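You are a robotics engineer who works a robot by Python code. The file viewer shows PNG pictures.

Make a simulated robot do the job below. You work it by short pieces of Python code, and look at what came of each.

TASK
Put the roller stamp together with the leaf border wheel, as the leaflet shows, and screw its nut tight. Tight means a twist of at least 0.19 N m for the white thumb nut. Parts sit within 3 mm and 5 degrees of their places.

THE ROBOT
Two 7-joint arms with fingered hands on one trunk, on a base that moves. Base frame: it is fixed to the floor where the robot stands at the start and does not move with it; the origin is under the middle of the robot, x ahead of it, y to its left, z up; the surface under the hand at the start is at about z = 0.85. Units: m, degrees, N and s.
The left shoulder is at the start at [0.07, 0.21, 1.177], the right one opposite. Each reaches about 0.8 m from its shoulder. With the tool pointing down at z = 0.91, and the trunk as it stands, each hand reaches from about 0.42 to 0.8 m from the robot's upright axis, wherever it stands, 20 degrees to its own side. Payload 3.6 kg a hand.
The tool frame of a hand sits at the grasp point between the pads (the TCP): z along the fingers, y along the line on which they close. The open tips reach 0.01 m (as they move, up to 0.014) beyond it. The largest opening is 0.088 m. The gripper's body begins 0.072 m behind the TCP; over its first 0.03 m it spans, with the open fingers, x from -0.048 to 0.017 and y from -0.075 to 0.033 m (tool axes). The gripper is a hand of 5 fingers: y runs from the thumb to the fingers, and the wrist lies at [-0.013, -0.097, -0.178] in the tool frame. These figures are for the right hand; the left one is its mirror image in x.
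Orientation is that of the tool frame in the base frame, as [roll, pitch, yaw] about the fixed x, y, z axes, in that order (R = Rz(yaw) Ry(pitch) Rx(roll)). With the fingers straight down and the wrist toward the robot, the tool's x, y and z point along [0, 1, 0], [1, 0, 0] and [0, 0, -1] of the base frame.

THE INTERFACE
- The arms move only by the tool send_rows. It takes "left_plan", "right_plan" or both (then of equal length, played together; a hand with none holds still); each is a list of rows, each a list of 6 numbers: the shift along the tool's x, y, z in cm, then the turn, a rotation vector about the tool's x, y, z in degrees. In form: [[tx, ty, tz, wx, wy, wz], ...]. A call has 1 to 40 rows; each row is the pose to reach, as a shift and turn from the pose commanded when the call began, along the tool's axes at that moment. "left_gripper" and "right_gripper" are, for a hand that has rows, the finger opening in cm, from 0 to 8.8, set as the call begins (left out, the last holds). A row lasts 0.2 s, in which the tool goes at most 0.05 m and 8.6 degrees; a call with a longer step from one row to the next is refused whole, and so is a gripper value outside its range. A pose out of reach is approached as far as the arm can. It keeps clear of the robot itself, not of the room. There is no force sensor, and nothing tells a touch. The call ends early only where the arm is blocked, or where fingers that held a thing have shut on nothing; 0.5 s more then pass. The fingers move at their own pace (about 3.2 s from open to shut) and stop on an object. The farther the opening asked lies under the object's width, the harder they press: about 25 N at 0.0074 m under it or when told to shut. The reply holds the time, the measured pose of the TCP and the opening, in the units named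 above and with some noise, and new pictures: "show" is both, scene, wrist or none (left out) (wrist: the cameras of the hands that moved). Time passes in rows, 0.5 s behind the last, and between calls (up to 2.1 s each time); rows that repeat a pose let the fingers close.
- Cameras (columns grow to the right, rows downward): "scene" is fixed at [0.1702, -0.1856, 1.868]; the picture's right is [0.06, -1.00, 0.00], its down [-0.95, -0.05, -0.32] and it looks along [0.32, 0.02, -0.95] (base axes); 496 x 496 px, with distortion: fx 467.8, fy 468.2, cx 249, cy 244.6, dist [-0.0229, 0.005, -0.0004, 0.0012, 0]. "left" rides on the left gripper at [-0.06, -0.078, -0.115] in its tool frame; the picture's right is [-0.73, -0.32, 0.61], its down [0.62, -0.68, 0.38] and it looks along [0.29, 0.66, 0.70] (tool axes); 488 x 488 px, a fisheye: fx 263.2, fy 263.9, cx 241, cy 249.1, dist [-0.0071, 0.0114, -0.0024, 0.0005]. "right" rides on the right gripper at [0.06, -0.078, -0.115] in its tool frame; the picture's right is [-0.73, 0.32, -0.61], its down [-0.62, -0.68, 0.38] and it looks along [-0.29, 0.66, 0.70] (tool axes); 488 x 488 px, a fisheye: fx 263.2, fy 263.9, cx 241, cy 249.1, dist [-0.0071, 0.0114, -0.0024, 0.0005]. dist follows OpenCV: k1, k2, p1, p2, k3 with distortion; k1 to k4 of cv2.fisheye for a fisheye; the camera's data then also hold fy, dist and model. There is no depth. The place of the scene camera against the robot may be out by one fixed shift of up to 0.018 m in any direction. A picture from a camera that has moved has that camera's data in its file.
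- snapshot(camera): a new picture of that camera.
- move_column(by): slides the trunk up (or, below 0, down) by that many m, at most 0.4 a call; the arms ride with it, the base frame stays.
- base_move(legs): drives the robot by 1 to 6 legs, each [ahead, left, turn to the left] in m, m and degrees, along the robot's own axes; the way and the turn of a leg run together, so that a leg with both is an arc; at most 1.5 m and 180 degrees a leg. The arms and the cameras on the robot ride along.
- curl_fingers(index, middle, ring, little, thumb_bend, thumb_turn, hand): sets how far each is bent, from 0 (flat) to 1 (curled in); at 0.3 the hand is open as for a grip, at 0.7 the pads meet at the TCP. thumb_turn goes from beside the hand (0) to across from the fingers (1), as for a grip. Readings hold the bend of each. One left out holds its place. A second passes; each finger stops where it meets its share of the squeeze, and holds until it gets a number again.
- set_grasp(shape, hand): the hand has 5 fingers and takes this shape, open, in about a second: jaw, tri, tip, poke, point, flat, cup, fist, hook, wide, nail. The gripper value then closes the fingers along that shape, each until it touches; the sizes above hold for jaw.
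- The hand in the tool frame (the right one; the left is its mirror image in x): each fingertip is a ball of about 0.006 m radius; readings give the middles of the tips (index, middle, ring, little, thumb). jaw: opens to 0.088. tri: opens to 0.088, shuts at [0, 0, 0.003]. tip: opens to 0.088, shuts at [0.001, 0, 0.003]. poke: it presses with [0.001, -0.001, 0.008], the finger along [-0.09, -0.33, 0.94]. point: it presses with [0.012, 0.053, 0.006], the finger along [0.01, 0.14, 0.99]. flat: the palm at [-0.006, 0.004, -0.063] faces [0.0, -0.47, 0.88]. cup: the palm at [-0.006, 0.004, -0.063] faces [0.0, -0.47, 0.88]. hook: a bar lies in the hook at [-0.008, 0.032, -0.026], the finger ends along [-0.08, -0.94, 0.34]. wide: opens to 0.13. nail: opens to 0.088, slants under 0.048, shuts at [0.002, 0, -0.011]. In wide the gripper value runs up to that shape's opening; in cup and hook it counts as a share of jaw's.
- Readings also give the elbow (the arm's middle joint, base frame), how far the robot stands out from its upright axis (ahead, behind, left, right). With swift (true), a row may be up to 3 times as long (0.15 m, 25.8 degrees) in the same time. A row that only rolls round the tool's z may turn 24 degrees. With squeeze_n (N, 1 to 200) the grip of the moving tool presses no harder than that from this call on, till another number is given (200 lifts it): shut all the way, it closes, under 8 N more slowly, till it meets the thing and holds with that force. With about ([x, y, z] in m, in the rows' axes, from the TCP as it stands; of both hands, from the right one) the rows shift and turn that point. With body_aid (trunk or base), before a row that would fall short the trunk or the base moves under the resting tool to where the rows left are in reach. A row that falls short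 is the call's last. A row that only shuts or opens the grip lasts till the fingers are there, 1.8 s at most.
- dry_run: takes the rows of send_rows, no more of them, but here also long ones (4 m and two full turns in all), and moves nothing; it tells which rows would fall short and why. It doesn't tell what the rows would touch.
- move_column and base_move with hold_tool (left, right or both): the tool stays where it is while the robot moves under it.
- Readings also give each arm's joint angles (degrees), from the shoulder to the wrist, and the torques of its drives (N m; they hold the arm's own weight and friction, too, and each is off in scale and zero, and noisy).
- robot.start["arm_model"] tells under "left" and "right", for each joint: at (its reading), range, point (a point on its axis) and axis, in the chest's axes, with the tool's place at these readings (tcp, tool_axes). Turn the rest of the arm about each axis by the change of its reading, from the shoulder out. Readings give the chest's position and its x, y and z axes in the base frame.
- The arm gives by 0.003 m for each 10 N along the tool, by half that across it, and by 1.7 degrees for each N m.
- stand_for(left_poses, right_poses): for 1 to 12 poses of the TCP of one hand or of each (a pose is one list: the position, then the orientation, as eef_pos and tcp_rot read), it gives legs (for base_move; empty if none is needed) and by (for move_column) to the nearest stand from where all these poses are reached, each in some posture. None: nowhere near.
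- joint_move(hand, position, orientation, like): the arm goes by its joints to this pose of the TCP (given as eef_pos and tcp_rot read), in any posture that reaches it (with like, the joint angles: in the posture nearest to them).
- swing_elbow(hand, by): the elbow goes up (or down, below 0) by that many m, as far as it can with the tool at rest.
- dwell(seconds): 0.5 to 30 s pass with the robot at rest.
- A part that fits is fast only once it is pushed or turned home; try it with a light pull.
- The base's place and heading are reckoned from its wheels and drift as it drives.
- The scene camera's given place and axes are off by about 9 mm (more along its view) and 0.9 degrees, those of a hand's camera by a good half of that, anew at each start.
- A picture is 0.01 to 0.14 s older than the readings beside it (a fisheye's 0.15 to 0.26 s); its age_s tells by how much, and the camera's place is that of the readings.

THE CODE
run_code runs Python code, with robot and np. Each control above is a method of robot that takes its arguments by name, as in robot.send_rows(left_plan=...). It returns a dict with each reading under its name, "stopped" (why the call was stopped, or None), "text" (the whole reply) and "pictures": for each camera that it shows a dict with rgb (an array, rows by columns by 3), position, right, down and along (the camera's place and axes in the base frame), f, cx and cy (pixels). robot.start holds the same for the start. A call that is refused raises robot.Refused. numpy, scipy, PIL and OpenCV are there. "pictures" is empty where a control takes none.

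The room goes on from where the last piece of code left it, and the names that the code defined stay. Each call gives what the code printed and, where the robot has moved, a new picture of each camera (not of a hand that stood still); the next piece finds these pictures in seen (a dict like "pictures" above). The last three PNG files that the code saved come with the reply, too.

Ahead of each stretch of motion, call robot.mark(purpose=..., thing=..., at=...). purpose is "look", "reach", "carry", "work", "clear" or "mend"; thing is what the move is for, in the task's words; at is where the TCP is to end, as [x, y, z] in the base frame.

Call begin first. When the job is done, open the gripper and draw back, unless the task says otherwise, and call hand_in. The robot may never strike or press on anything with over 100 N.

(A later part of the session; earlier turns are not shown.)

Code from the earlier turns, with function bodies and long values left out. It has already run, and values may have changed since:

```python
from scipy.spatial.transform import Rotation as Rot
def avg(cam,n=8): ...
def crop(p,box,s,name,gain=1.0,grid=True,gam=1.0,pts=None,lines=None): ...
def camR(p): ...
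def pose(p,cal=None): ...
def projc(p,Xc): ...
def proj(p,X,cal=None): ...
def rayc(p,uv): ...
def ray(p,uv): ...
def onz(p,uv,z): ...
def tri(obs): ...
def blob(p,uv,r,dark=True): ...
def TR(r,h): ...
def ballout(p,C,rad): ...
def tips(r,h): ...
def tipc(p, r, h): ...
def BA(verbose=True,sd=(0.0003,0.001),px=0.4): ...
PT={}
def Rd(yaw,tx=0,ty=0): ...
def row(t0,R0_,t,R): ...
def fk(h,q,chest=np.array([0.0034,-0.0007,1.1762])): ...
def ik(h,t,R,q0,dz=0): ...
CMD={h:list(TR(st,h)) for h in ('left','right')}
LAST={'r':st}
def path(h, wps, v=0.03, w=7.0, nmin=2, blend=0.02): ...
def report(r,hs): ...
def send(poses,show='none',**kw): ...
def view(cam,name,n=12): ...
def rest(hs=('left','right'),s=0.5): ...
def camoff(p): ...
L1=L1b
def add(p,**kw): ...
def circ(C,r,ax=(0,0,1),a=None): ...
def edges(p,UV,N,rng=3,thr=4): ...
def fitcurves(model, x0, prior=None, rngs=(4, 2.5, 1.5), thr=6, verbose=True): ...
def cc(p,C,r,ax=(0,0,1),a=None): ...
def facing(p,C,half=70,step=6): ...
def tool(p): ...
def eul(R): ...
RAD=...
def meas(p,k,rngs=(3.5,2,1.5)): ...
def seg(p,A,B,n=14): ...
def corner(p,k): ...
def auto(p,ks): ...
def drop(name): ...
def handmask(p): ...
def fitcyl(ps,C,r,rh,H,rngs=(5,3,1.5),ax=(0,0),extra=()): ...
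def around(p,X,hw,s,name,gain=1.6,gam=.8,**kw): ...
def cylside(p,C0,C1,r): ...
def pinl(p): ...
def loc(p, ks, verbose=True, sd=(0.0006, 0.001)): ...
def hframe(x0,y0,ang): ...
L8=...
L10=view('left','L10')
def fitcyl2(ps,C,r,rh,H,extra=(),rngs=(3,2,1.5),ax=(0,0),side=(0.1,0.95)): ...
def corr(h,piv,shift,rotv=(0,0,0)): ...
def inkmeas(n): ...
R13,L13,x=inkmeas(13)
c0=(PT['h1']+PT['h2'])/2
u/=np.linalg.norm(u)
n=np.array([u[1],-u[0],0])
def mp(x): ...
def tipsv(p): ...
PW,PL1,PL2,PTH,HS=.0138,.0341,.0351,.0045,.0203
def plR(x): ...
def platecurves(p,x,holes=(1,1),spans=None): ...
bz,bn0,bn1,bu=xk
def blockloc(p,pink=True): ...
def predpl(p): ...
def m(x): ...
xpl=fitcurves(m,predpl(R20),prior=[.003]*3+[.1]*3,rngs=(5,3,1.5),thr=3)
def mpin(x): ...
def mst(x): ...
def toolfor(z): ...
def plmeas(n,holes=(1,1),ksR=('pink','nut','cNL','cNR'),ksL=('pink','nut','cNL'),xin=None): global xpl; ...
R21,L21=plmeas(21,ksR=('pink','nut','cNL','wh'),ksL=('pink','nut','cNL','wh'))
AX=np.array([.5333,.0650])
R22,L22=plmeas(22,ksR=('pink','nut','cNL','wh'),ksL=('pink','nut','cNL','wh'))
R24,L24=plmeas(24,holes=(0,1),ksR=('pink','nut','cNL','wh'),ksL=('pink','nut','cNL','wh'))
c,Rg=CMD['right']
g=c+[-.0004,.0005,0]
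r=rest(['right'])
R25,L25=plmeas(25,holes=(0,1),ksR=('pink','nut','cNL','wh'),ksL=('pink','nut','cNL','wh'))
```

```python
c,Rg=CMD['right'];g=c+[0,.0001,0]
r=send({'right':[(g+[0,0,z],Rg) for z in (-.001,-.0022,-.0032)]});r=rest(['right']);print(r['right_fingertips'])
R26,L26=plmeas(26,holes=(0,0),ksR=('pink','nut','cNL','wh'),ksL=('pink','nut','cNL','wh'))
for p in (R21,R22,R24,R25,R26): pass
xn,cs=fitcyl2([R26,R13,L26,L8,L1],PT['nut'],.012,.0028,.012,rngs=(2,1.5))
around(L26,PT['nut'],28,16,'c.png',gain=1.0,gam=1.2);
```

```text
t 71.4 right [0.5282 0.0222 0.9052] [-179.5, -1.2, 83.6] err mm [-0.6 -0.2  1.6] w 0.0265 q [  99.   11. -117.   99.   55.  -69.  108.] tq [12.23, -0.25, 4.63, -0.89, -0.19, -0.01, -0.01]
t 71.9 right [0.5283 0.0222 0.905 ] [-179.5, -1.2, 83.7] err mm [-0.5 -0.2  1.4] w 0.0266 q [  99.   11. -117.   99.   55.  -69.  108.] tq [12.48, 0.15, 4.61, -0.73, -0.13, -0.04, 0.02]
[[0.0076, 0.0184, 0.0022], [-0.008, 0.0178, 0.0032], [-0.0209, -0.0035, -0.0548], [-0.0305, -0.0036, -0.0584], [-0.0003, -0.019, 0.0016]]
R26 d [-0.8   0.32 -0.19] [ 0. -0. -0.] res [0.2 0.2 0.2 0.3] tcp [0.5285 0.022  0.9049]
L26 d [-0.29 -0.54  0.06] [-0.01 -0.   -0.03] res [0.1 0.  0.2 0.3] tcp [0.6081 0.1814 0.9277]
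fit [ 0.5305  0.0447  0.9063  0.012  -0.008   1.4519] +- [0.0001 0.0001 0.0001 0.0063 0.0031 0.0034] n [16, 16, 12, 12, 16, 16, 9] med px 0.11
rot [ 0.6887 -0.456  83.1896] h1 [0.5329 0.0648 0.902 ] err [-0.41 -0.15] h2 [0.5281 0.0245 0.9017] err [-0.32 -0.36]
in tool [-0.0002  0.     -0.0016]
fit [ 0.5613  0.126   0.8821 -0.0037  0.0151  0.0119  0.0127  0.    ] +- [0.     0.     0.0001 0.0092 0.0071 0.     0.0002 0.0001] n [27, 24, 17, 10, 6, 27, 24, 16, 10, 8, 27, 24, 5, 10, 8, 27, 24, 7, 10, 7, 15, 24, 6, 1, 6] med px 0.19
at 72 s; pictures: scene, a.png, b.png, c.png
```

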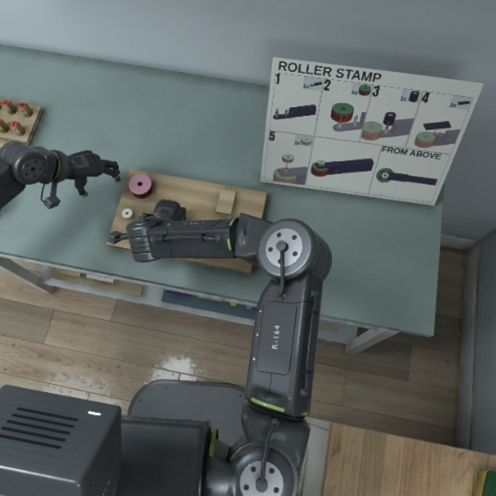

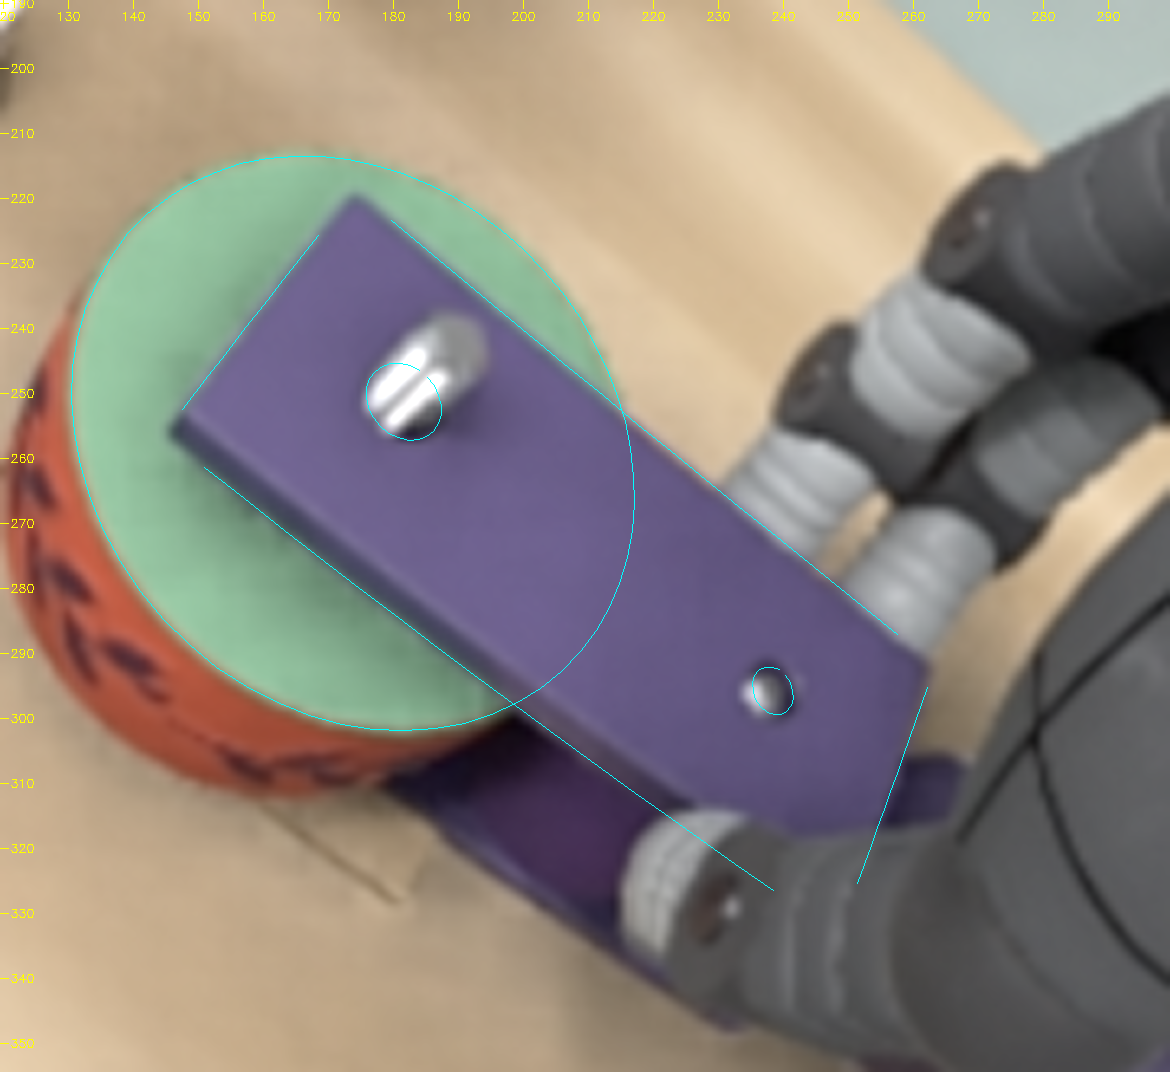

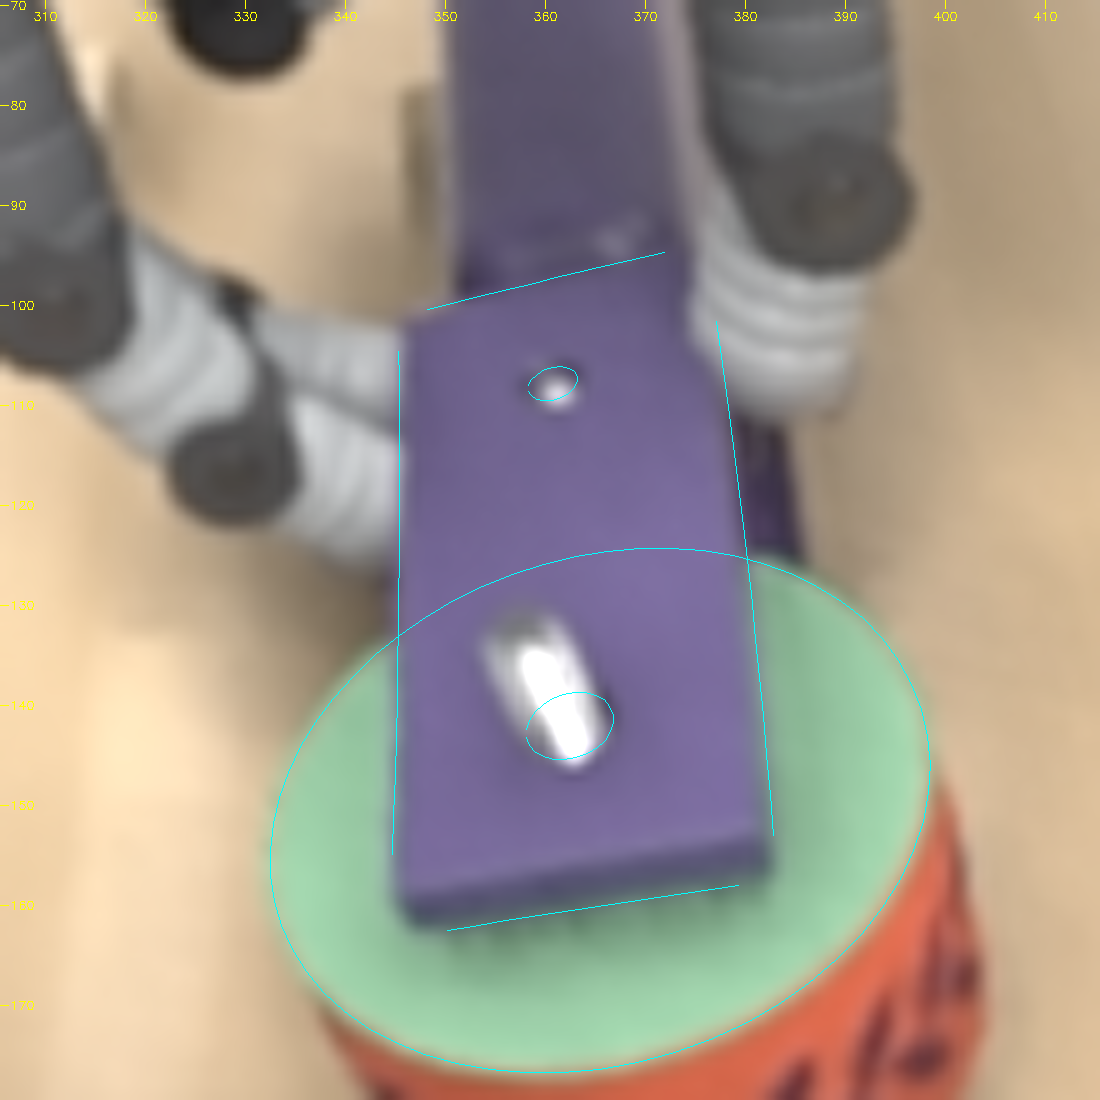

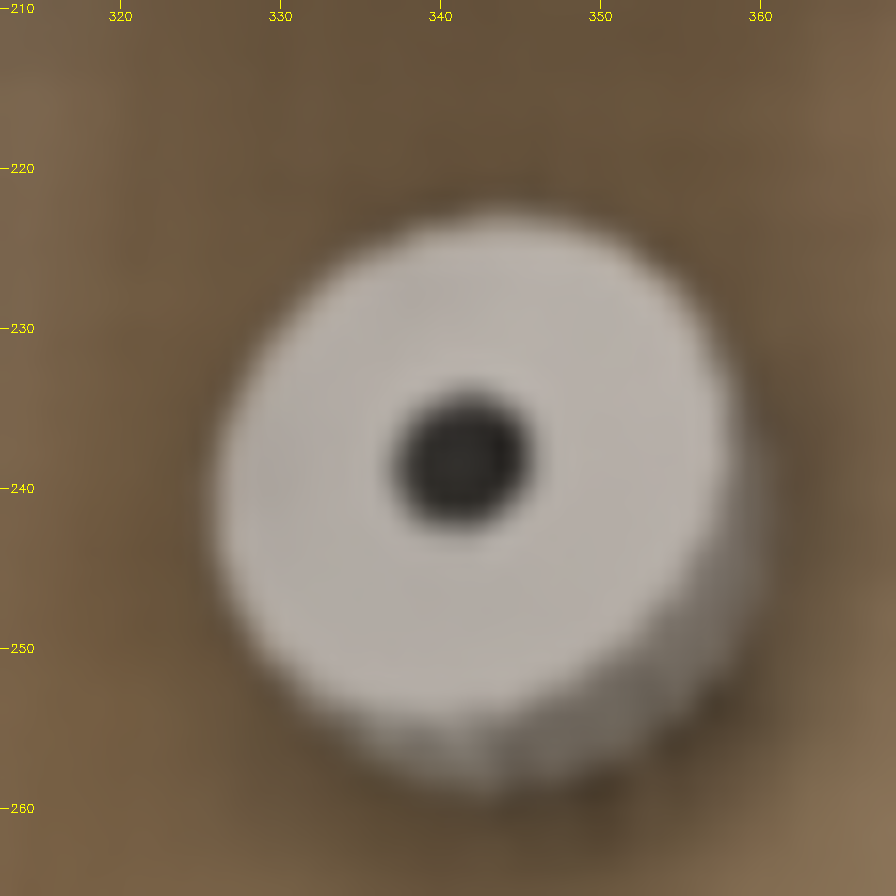

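```python
XPL=xpl.copy()
robot.mark(purpose='clear',thing='cover plate',at=[0.58,-0.105,0.91])
c,Rg=CMD['right']
r=send({'right':[(c+[0,0,.0005],Rg)]*2},right_gripper=4.0)
print(r['right_fingertips'])
if r['right_width']>0.036:
    robot.mark(purpose='reach',thing='white thumb nut',at=[0.5613,0.126,0.880])
    pr=path('right',[([c[0],c[1],0.938],Rd(85)),([0.575,-0.085,0.938],Rd(130)),([0.58,-0.105,0.91],Rd(140))],v=.02,w=6)
    pl=path('left',[([0.565,0.129,0.922],Rd(58)),([0.5622,0.1258,0.905],Rd(60)),([0.5622,0.1258,0.885],Rd(60))],v=.014,w=5,blend=.01)
    pl=[tuple(CMD['left'])]*8+pl;print(len(pr),len(pl))
    r=send({'right':pr,'left':pl},left_gripper=3.8)
    r=rest()
    L27=view('left','L27');R27=view('right','R27');S27=view('scene','S27')
    crop(L27,(0,0,488,488),2.4,'a.png',1.2,grid=False,pts=proj(L27,np.array([PT[k] for k in ('nut','wh','pink','cNL','cNR','cFR')])),lines=[ballout(L27,c,.006) for c in tipsv(L27)])
    crop(R27,(0,0,488,488),2.4,'b.png',1.4,grid=False,pts=proj(R27,np.array([PT[k] for k in ('nut','wh','pink','cNL','cNR','cFR','cFL')])))
```

```text
t 73.7 right [0.5288 0.0217 0.9044] [-179.5, -1.2, 83.7] err mm [-0.  -0.7  0.3] w 0.0398 q [  99.   11. -117.   99.   55.  -69.  108.] tq [13.91, -0.06, 5.74, -1.05, -0.43, -0.08, 0.07]
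[[0.009, 0.0253, 0.0034], [-0.0089, 0.0266, 0.0033], [-0.021, -0.005, -0.0465], [-0.0309, -0.007, -0.0533], [-0.0007, -0.0266, 0.0022]]
15 19
t 78.6 right [ 0.5802 -0.1051  0.9102] [-180.0, 0.0, 139.9] err mm [ 0.2 -0.1  0.2] w 0.0401 q [ 100.   37. -121.   91.   98.  -28.    0.] tq [14.25, -1.39, 6.24, -1.45, 0.05, 0.43, 0.1]
t 78.6 left [0.5597 0.1249 0.8865] [-179.8, 0.1, 59.9] err mm [-2.5 -0.9  1.5] w 0.0385 q [  84.   45. -102.  101.   58.  -44.   40.] tq [18.82, 0.89, 5.43, -0.44, -0.28, 0.64, -0.04]
t 79.1 left [0.5598 0.1249 0.8865] [-179.8, 0.1, 59.9] err mm [-2.4 -0.9  1.5] w 0.0385 q [  84.   45. -102.  101.   58.  -44.   40.] tq [18.53, 0.86, 5.32, -0.4, -0.28, 0.64, -0.03]
t 79.1 right [ 0.5802 -0.1049  0.9103] [-180.0, 0.0, 139.9] err mm [0.2 0.1 0.3] w 0.0401 q [ 100.   37. -121.   91.   98.  -28.    0.] tq [14.27, -0.98, 6.18, -1.17, 0.05, 0.48, 0.06]
at 79 s; pictures: scene, right, left, a.png, b.png
```

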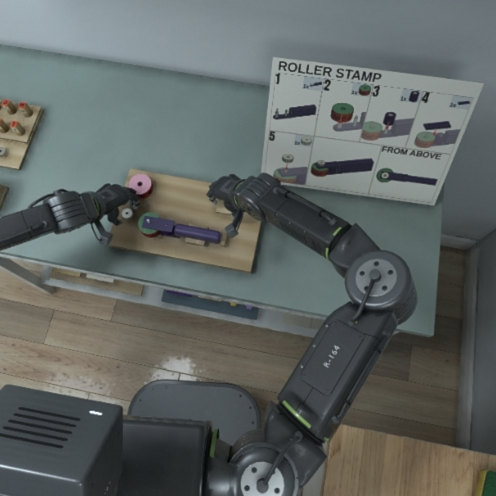

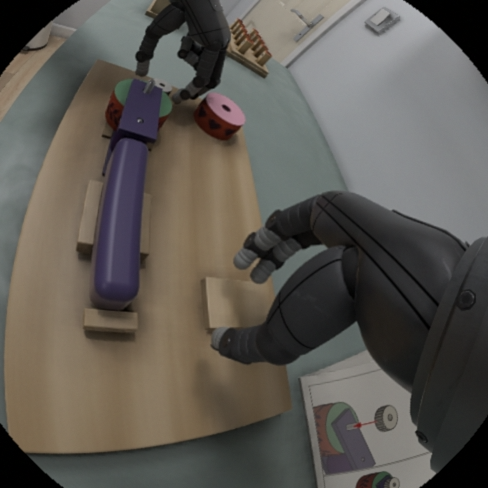

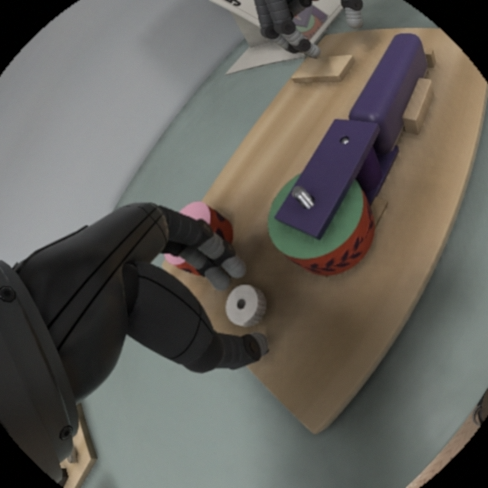

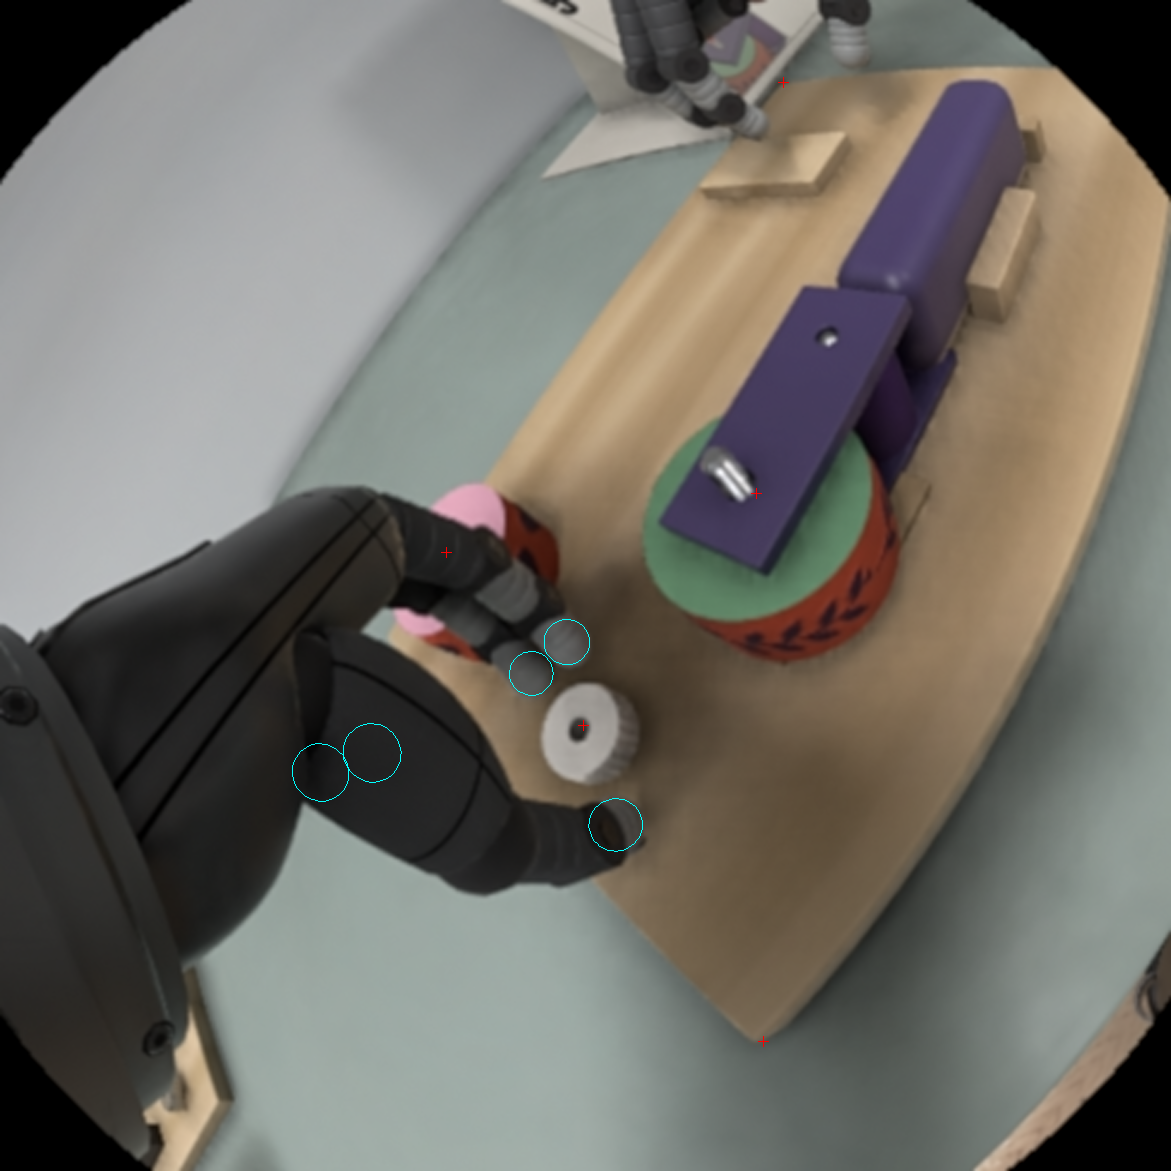

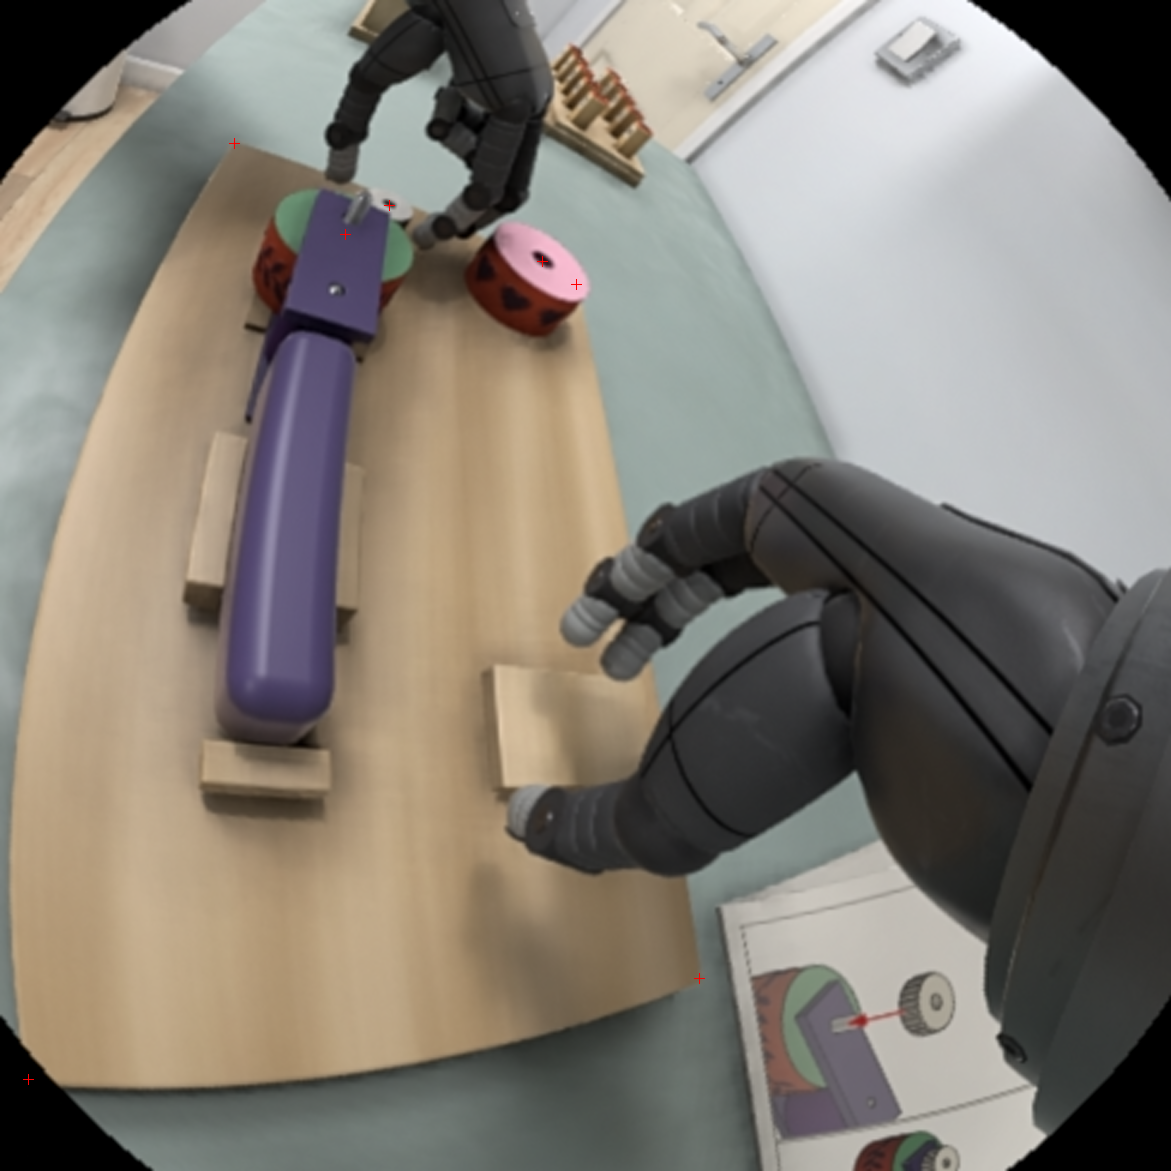

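```python
loc(L27,['nut','wh','cNL','cFR']);loc(R27,['pink','wh','cNL','cFR','nut'])
t,R=tool(L27);print(R.T@(PT['nut']-t),PT['nut'])
def m(x): return platecurves(L27,x,(0,0),{'-x':None,'+y':(.0,.03)})+platecurves(R27,x,(0,0),{'-x':None,'+y':(.0,.03)})
XPL=fitcurves(m,XPL,prior=[.003]*3+[.1]*3,rngs=(3,2,1.5),thr=3);print(np.degrees(XPL[3:]),XPL[:3]+plR(XPL)@[HS,0,0])
def studl(p): return [proj(p,circ([*AX,.9173],.0024)),proj(p,circ([*AX,XPL[2]],.003))]+[proj(p,c[1]) for c in cylside(p,[*AX,.907],[*AX,.916],.003)]
around(L27,np.r_[AX,.912],25,18,'a.png',gain=1.2,lines=studl(L27));around(R27,np.r_[AX,.912],25,18,'b.png',lines=studl(R27));
crop(R27,(295,370,425,488),8,'c.png',1.4);
```

```text
L27 d [ 0.25 -2.01 -0.52] [-0.02 -0.01 -0.03] res [1.3 1.3 1.8 0.1] tcp [0.5617 0.126  0.8843]
R27 d [ 0.59  0.73 -1.36] [ 0.   -0.01  0.01] res [0.2 0.2 0.1 0.2 0.1] tcp [ 0.5795 -0.1042  0.9103]
[-0.0002 -0.0003  0.0022] [0.5614 0.126  0.8821]
fit [0.5304 0.0452 0.9071 0.034  0.0002 1.4543] +- [0.0001 0.0001 0.0001 0.0048 0.0061 0.0041] n [15, 16, 12, 16, 15, 3] med px 0.08
[ 1.9485  0.0125 83.3248] [0.5328 0.0653 0.9071]
at 79 s; pictures: a.png, b.png, c.png
```

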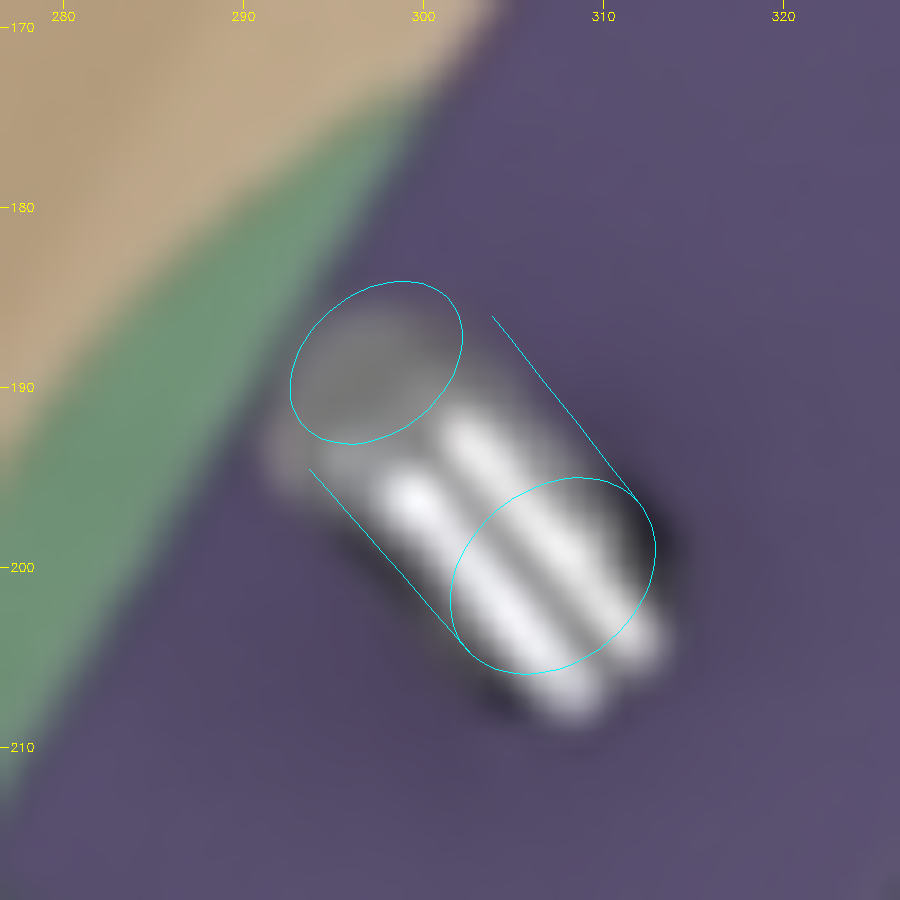

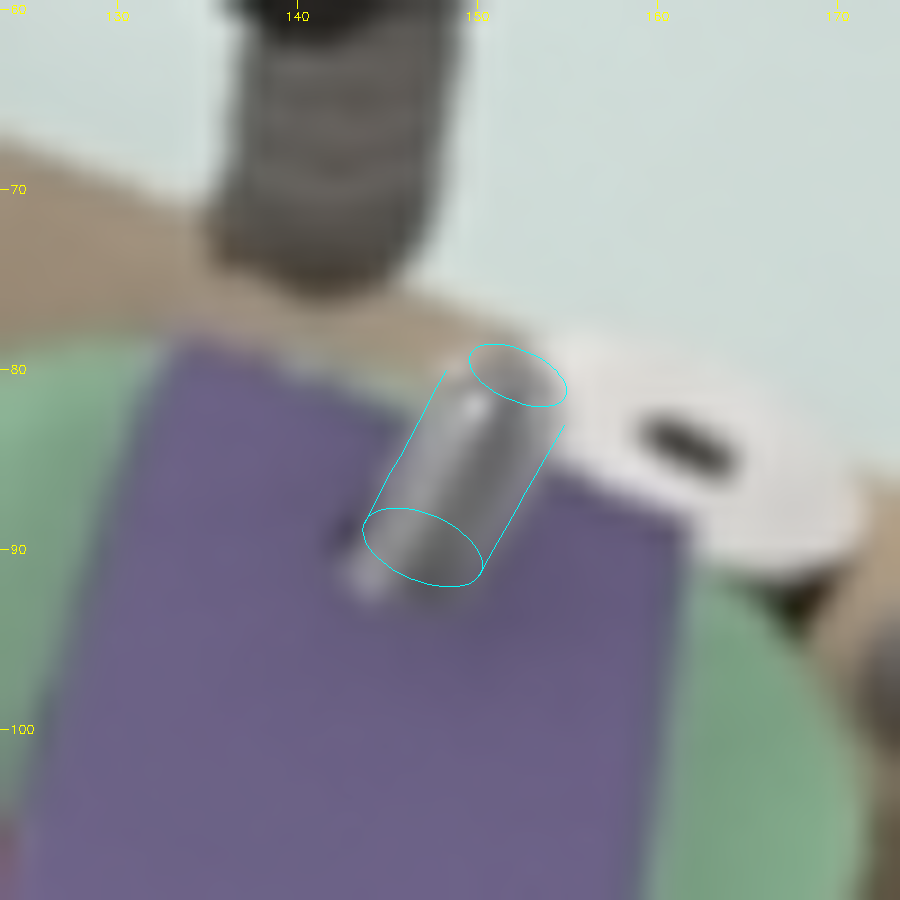

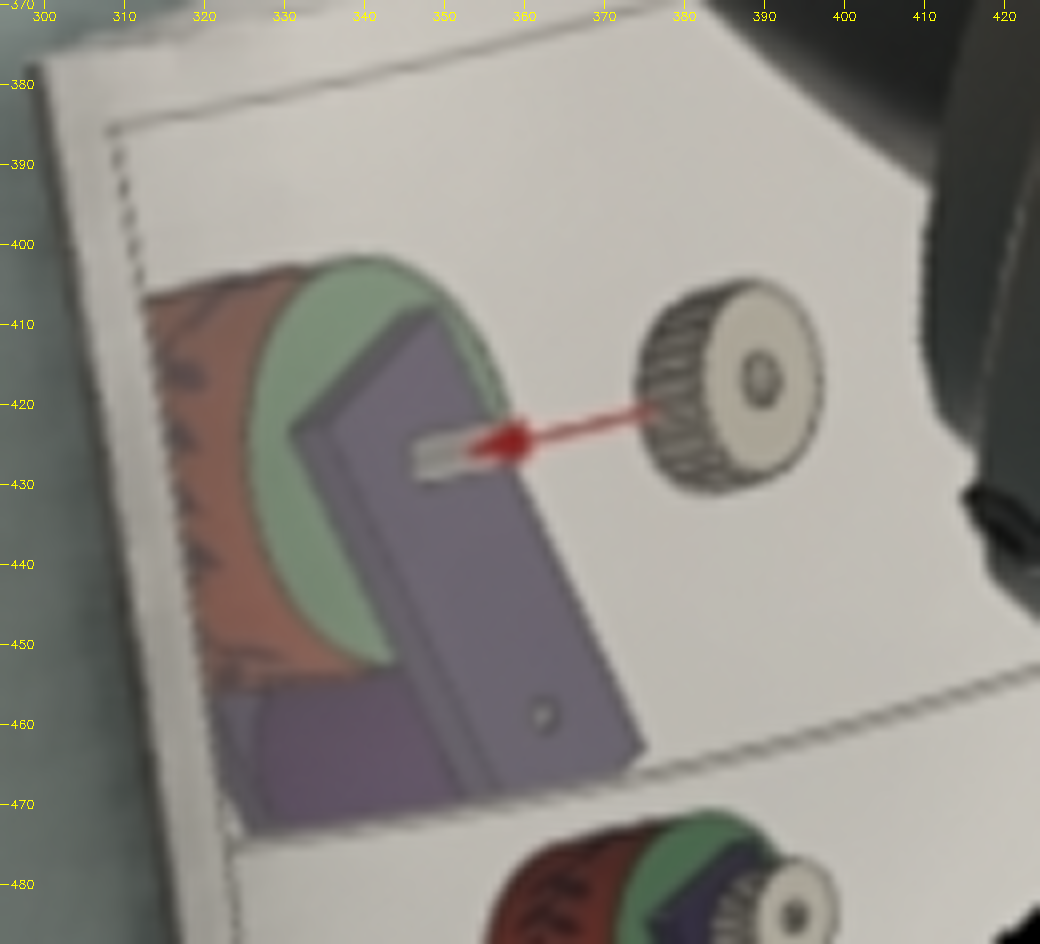

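```python
def bedge(p,a,b,s0,s1,n=14): return seg(p,PT[a]+(PT[b]-PT[a])*s0,PT[a]+(PT[b]-PT[a])*s1,n)
def loc2(p,cs,rngs=(5,3,1.5),thr=2.5,verbose=True,sd=(.0008,.001)):
    p['d']=np.zeros(6);o=pose(p)[0]
    def m(x):
        Q=Rot.from_rotvec(x[3:]).as_matrix();return [(p,(A-o-x[:3])@Q+o,(B-o-x[:3])@Q+o) for _,A,B in cs]
    x=fitcurves(m,np.zeros(6),prior=[sd[0]/2]*3+[sd[1]/2]*3,rngs=rngs,thr=thr,verbose=verbose);p['d']=x
    if verbose: print(p['name'],'tcp',tool(p)[0],eul(tool(p)[1]))
Zb=np.array([c0[0],c0[1],bz])
csL=[bedge(L27,'cNL','cNR',.02,.6,24),bedge(L27,'cNL','cFL',.02,.3),bedge(L27,'cFL','cFR',.3,.6),bedge(L27,'cFR','cNR',.05,.4),cc(L27,PT['nut'],.0028,a=np.arange(0,360,15)),cc(L27,PT['nut'],.012,a=facing(L27,PT['nut'],80,8)+180),seg(L27,Zb+u*bu+n*.03,Zb+u*bu-n*.024)]
loc2(L27,csL)
def csR(p): return [bedge(p,'cNL','cNR',.02,.9,24),bedge(p,'cNL','cFL',.02,.2),bedge(p,'cFL','cFR',.25,.6),bedge(p,'cFR','cNR',.05,.85,20),cc(p,PT['pink'],.0262),cc(p,PT['pink'],.0058,a=np.arange(0,360,20)),seg(p,Zb+u*bu,Zb+u*bu-n*.024)]
loc2(R27,csR(R27))
def m(x): return [cc(L27,x,.0262,a=np.arange(10,230,5)),cc(R27,x,.0262,a=np.r_[np.arange(-50,30,5),np.arange(125,220,5)])]
xwh=fitcurves(m,PT['wh'],prior=[.002]*3)
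def m(x): return platecurves(L27,x,(0,0),{'-x':None,'+y':(.0,.03)})+platecurves(R27,x,(0,0),{'-x':None,'+y':(.0,.03)})
XPL=fitcurves(m,XPL,prior=[.003]*3+[.1]*3,rngs=(3,2,1.5),thr=3);print(np.degrees(XPL[3:]),XPL[:3]+plR(XPL)@[HS,0,0])
print(tri([(L27,(296.9,189.3)),(R27,(152.3,80.2))]),tri([(L27,(296.9,189.3)),(R26,(190.6,242.6)),(L10,(357.8,132.0))]))
t,R=tool(L27);print(R.T@(PT['nut']-t))
crop(L27,(180,20,488,450),3,'a.png',1.3,lines=[proj(L27,c[1]) for c in csL]+[proj(L27,circ(PT['wh'],.0262))]+studl(L27));
```

```text
fit [-0.0012 -0.002   0.0007  0.0018 -0.0001  0.0006] +- [0.0001 0.0002 0.0001 0.0006 0.0005 0.0008] n [22, 14, 14, 14, 24, 21, 14] med px 0.12
L27 tcp [0.5602 0.1264 0.8855] [-179.65   -0.12   60.03]
fit [ 0.0004  0.0008 -0.0011 -0.0004 -0.     -0.0005] +- [0.0001 0.0001 0.0001 0.0005 0.0005 0.0005] n [24, 14, 11, 20, 41, 18, 13] med px 0.19
R27 tcp [ 0.5792 -0.1043  0.9106] [-179.95    0.02  139.89]
fit [0.5333 0.0654 0.8998] +- [0.0001 0.     0.0001] n [43, 33] med px 0.11
fit [ 0.5305  0.0449  0.906  -0.0027 -0.0003  1.4566] +- [0.0001 0.0001 0.0001 0.0053 0.0049 0.0035] n [16, 16, 12, 16, 16, 11] med px 0.10
[-0.1555 -0.0161 83.4555] [0.5328 0.0651 0.906 ]
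(array([0.533 , 0.0651, 0.9174]), [[-0.4, -0.1], [-0.2, 0.1]]) (array([0.5333, 0.0648, 0.9168]), [[0.1, -0.1], [-0.0, -0.1], [0.0, 0.0]])
[0.0002 0.0013 0.0034]
at 79 s; pictures: a.png
```

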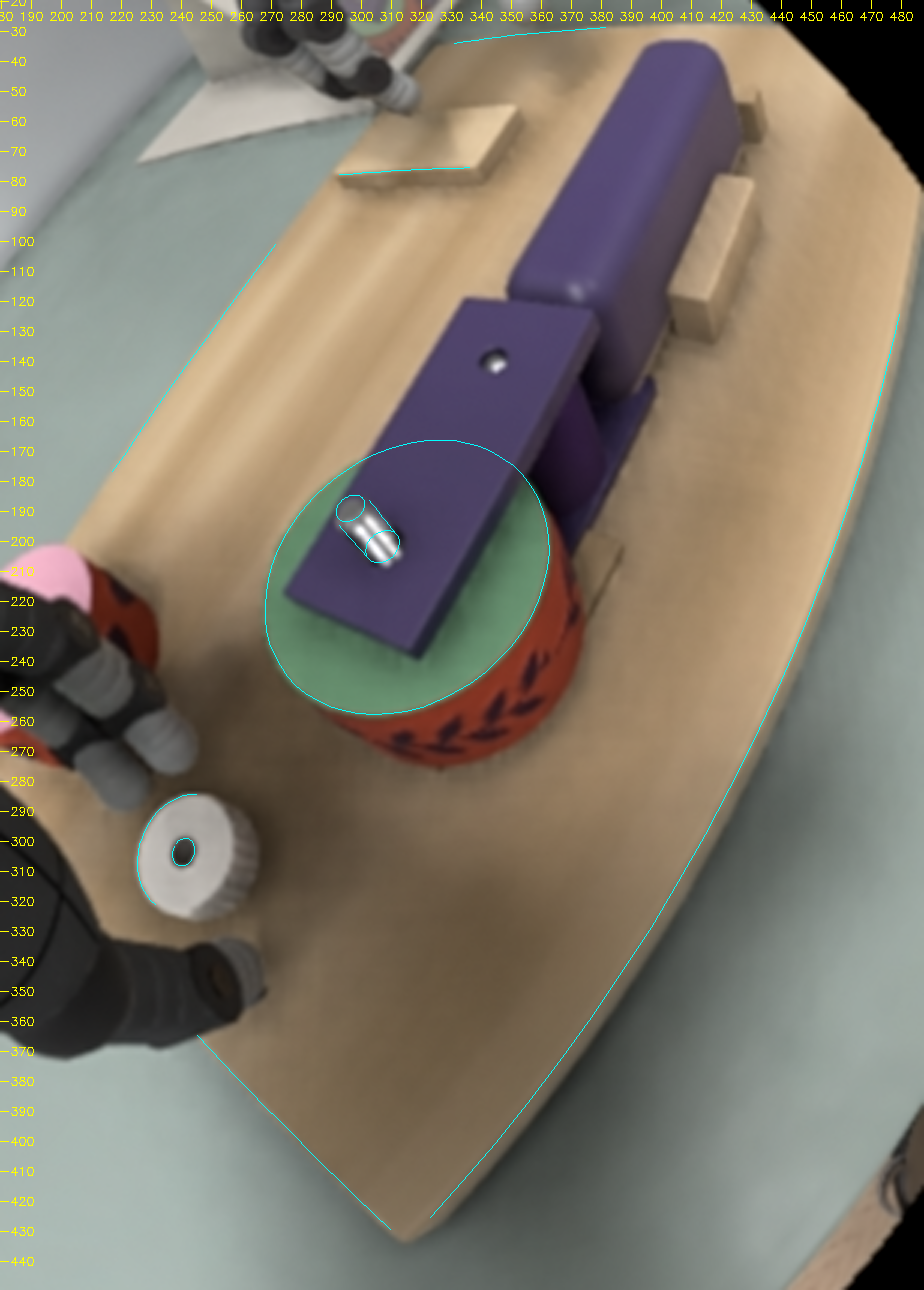

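```python
AX=np.array([.5332,.065])
c,Rg=CMD['left'];g=c+[.0008,-.0003,-.0056]
r=send({'left':[(c+(g-c)*s,Rg) for s in (.4,.85,1)]},left_gripper=3.2)
r=send({'left':[(g,Rg)]},left_gripper=1.1,squeeze_n=9)
r=rest(['left']);print(r['left_fingertips'])
L28=view('left','L28');R28=view('right','R28')
p=L28;loc2(p,[bedge(p,'cNL','cNR',.02,.6,24),bedge(p,'cNL','cFL',.02,.3),bedge(p,'cFL','cFR',.3,.6),bedge(p,'cFR','cNR',.05,.4),cc(p,xwh,.0262,a=np.arange(10,230,5))]+platecurves(p,XPL,(0,0),{'-x':None,'+y':(.0,.03)}))
PT['nut28']=PT['nut'].copy();RAD['nut28']=[.0028];N=onz(L28,meas(L28,'nut28'),.8821);t,R=tool(L28);Nt=R.T@(N-t);print(N,Nt)
around(L28,N,45,11,'a.png',gain=1.3,lines=[proj(L28,circ(N,.012)),proj(L28,circ(N-[0,0,.013],.012))]);
t0,R0_=CMD['left']
print(robot.dry_run(left_plan=[row(t0,R0_,[.56,.126,.94],Rd(70))]+[row(t0,R0_,[*AX,.925],Rd(y)) for y in (90,100,110,120,90,60,30,0,-15,-30,-40)])['text'])
```

```text
t 80.3 left [0.5616 0.1251 0.8805] [-179.8, 0.1, 59.9] err mm [-1.4 -0.4  1.1] w 0.0322 q [  84.   44. -104.  101.   58.  -43.   41.] tq [18.97, 1.18, 5.28, -0.52, -0.24, 0.53, -0.01]
t 81.5 left [0.5617 0.1252 0.8807] [-179.8, 0.1, 59.9] err mm [-1.3 -0.3  1.3] w 0.022 q [  84.   44. -104.  101.   58.  -43.   41.] tq [18.43, 0.89, 5.71, -0.46, -0.28, 0.69, -0.03]
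t 82.0 left [0.5617 0.1251 0.8808] [-179.8, 0.1, 59.9] err mm [-1.3 -0.4  1.4] w 0.021 q [  84.   44. -104.  101.   58.  -43.   41.] tq [18.71, 0.95, 5.36, -0.49, -0.29, 0.63, -0.03]
[[-0.0087, 0.0161, 0.0032], [0.007, 0.0147, 0.0038], [0.0209, -0.0059, -0.0529], [0.0298, -0.0076, -0.0578], [-0.0003, -0.0146, 0.0012]]
fit [ 0.0001 -0.0004  0.      0.0011 -0.0004  0.0012] +- [0.0001 0.0001 0.0001 0.0005 0.0006 0.0008] n [20, 14, 14, 14, 44, 16, 16, 12] med px 0.10
L28 tcp [0.5607 0.1264 0.8798] [-179.64   -0.09   60.03]
[0.5605 0.1251 0.8821] [-0.0012  0.0005 -0.0023]
every row is in reach
left fingertips at the last pose, as now bent (base frame): [[0.515, 0.058, 0.923], [0.527, 0.049, 0.923], [0.552, 0.056, 0.979], [0.559, 0.051, 0.984], [0.541, 0.076, 0.924]]
at 82 s; pictures: scene, left, a.png
```

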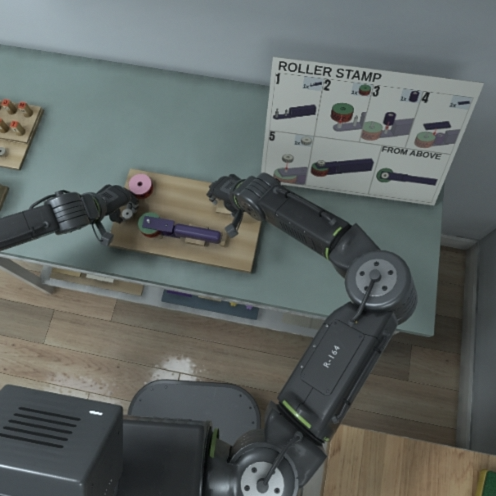

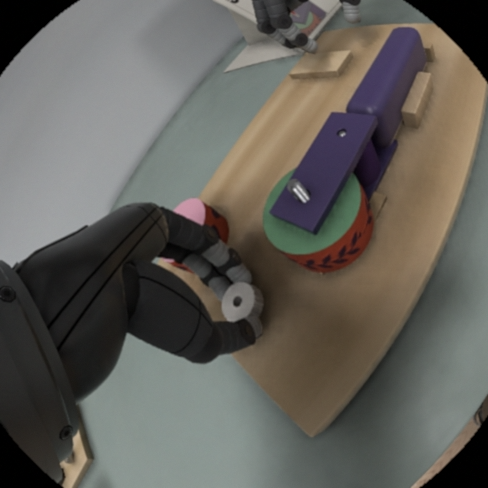

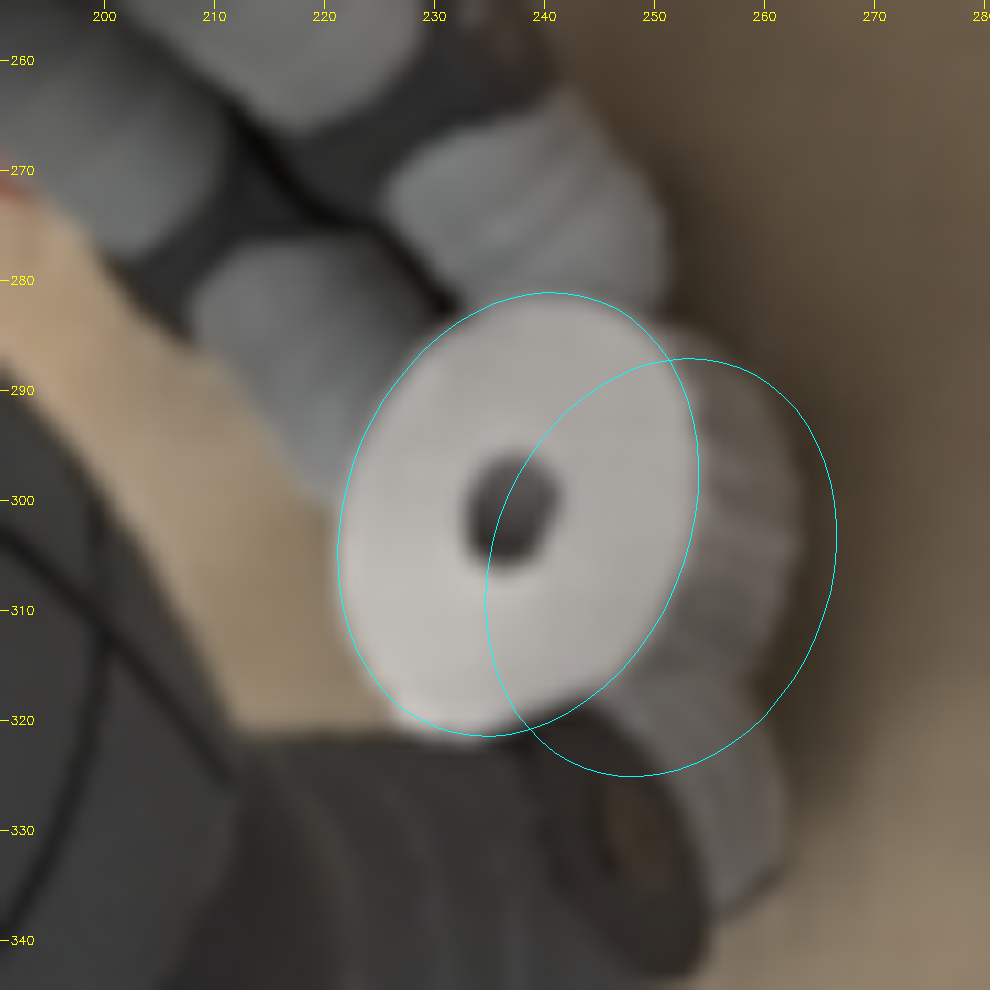

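```python
robot.mark(purpose='carry',thing='white thumb nut',at=[0.533,0.066,0.926])
c,Rg=CMD['left'];Y0=105
g=np.r_[AX,.9355]-Rd(Y0)@Nt+[.0012,0,-.0005]
pl=path('left',[([c[0],c[1],0.94],Rd(72)),(g+[.001,.003,.01],Rd(Y0)),(g,Rd(Y0))],v=.018,w=6,blend=.012)
r=send({'left':pl});r=rest()
L29=view('left','L29');R29=view('right','R29');S29=view('scene','S29')
print(r['left_fingertips'])
loc2(R29,csR(R29))
crop(L29,(0,0,488,488),2.4,'a.png',1.2,grid=False,pts=proj(L29,np.array([PT[k] for k in ('nut','wh','pink','cNL','cNR','cFR','cFL')])))
around(R29,np.r_[AX,.922],45,12,'b.png',gain=1.3,lines=studl(R29));
```

```text
t 85.0 left [0.5325 0.0646 0.9359] [-179.9, 0.1, 105.0] err mm [-1.1 -1.5  3.2] w 0.0208 q [  99.   26. -112.  108.   54.  -77.  106.] tq [18.5, -0.09, 4.83, -1.91, -0.65, 0.21, 0.0]
t 85.5 left [0.5324 0.0646 0.9359] [-179.9, 0.1, 104.9] err mm [-1.2 -1.5  3.2] w 0.0208 q [  99.   26. -112.  108.   54.  -77.  106.] tq [19.19, 0.77, 4.98, -1.67, -0.56, 0.15, -0.06]
t 85.5 right [ 0.5803 -0.1053  0.9102] [-180.0, 0.0, 139.9] err mm [ 0.3 -0.3  0.2] w 0.0401 q [ 100.   36. -121.   91.   98.  -28.    0.] tq [14.39, -0.77, 6.11, -1.15, 0.06, 0.48, 0.04]
[[-0.0087, 0.0161, 0.0032], [0.0072, 0.0155, 0.0028], [0.0211, -0.0039, -0.0553], [0.0308, -0.0044, -0.0588], [-0.0003, -0.0146, 0.0012]]
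fit [ 0.0004  0.0008 -0.0013 -0.0004 -0.0002 -0.0002] +- [0.0001 0.0001 0.0001 0.0006 0.0005 0.0004] n [24, 14, 12, 20, 45, 18, 12] med px 0.19
R29 tcp [ 0.5794 -0.1047  0.9103] [-179.98    0.01  139.91]
at 86 s; pictures: scene, left, a.png, b.png
```

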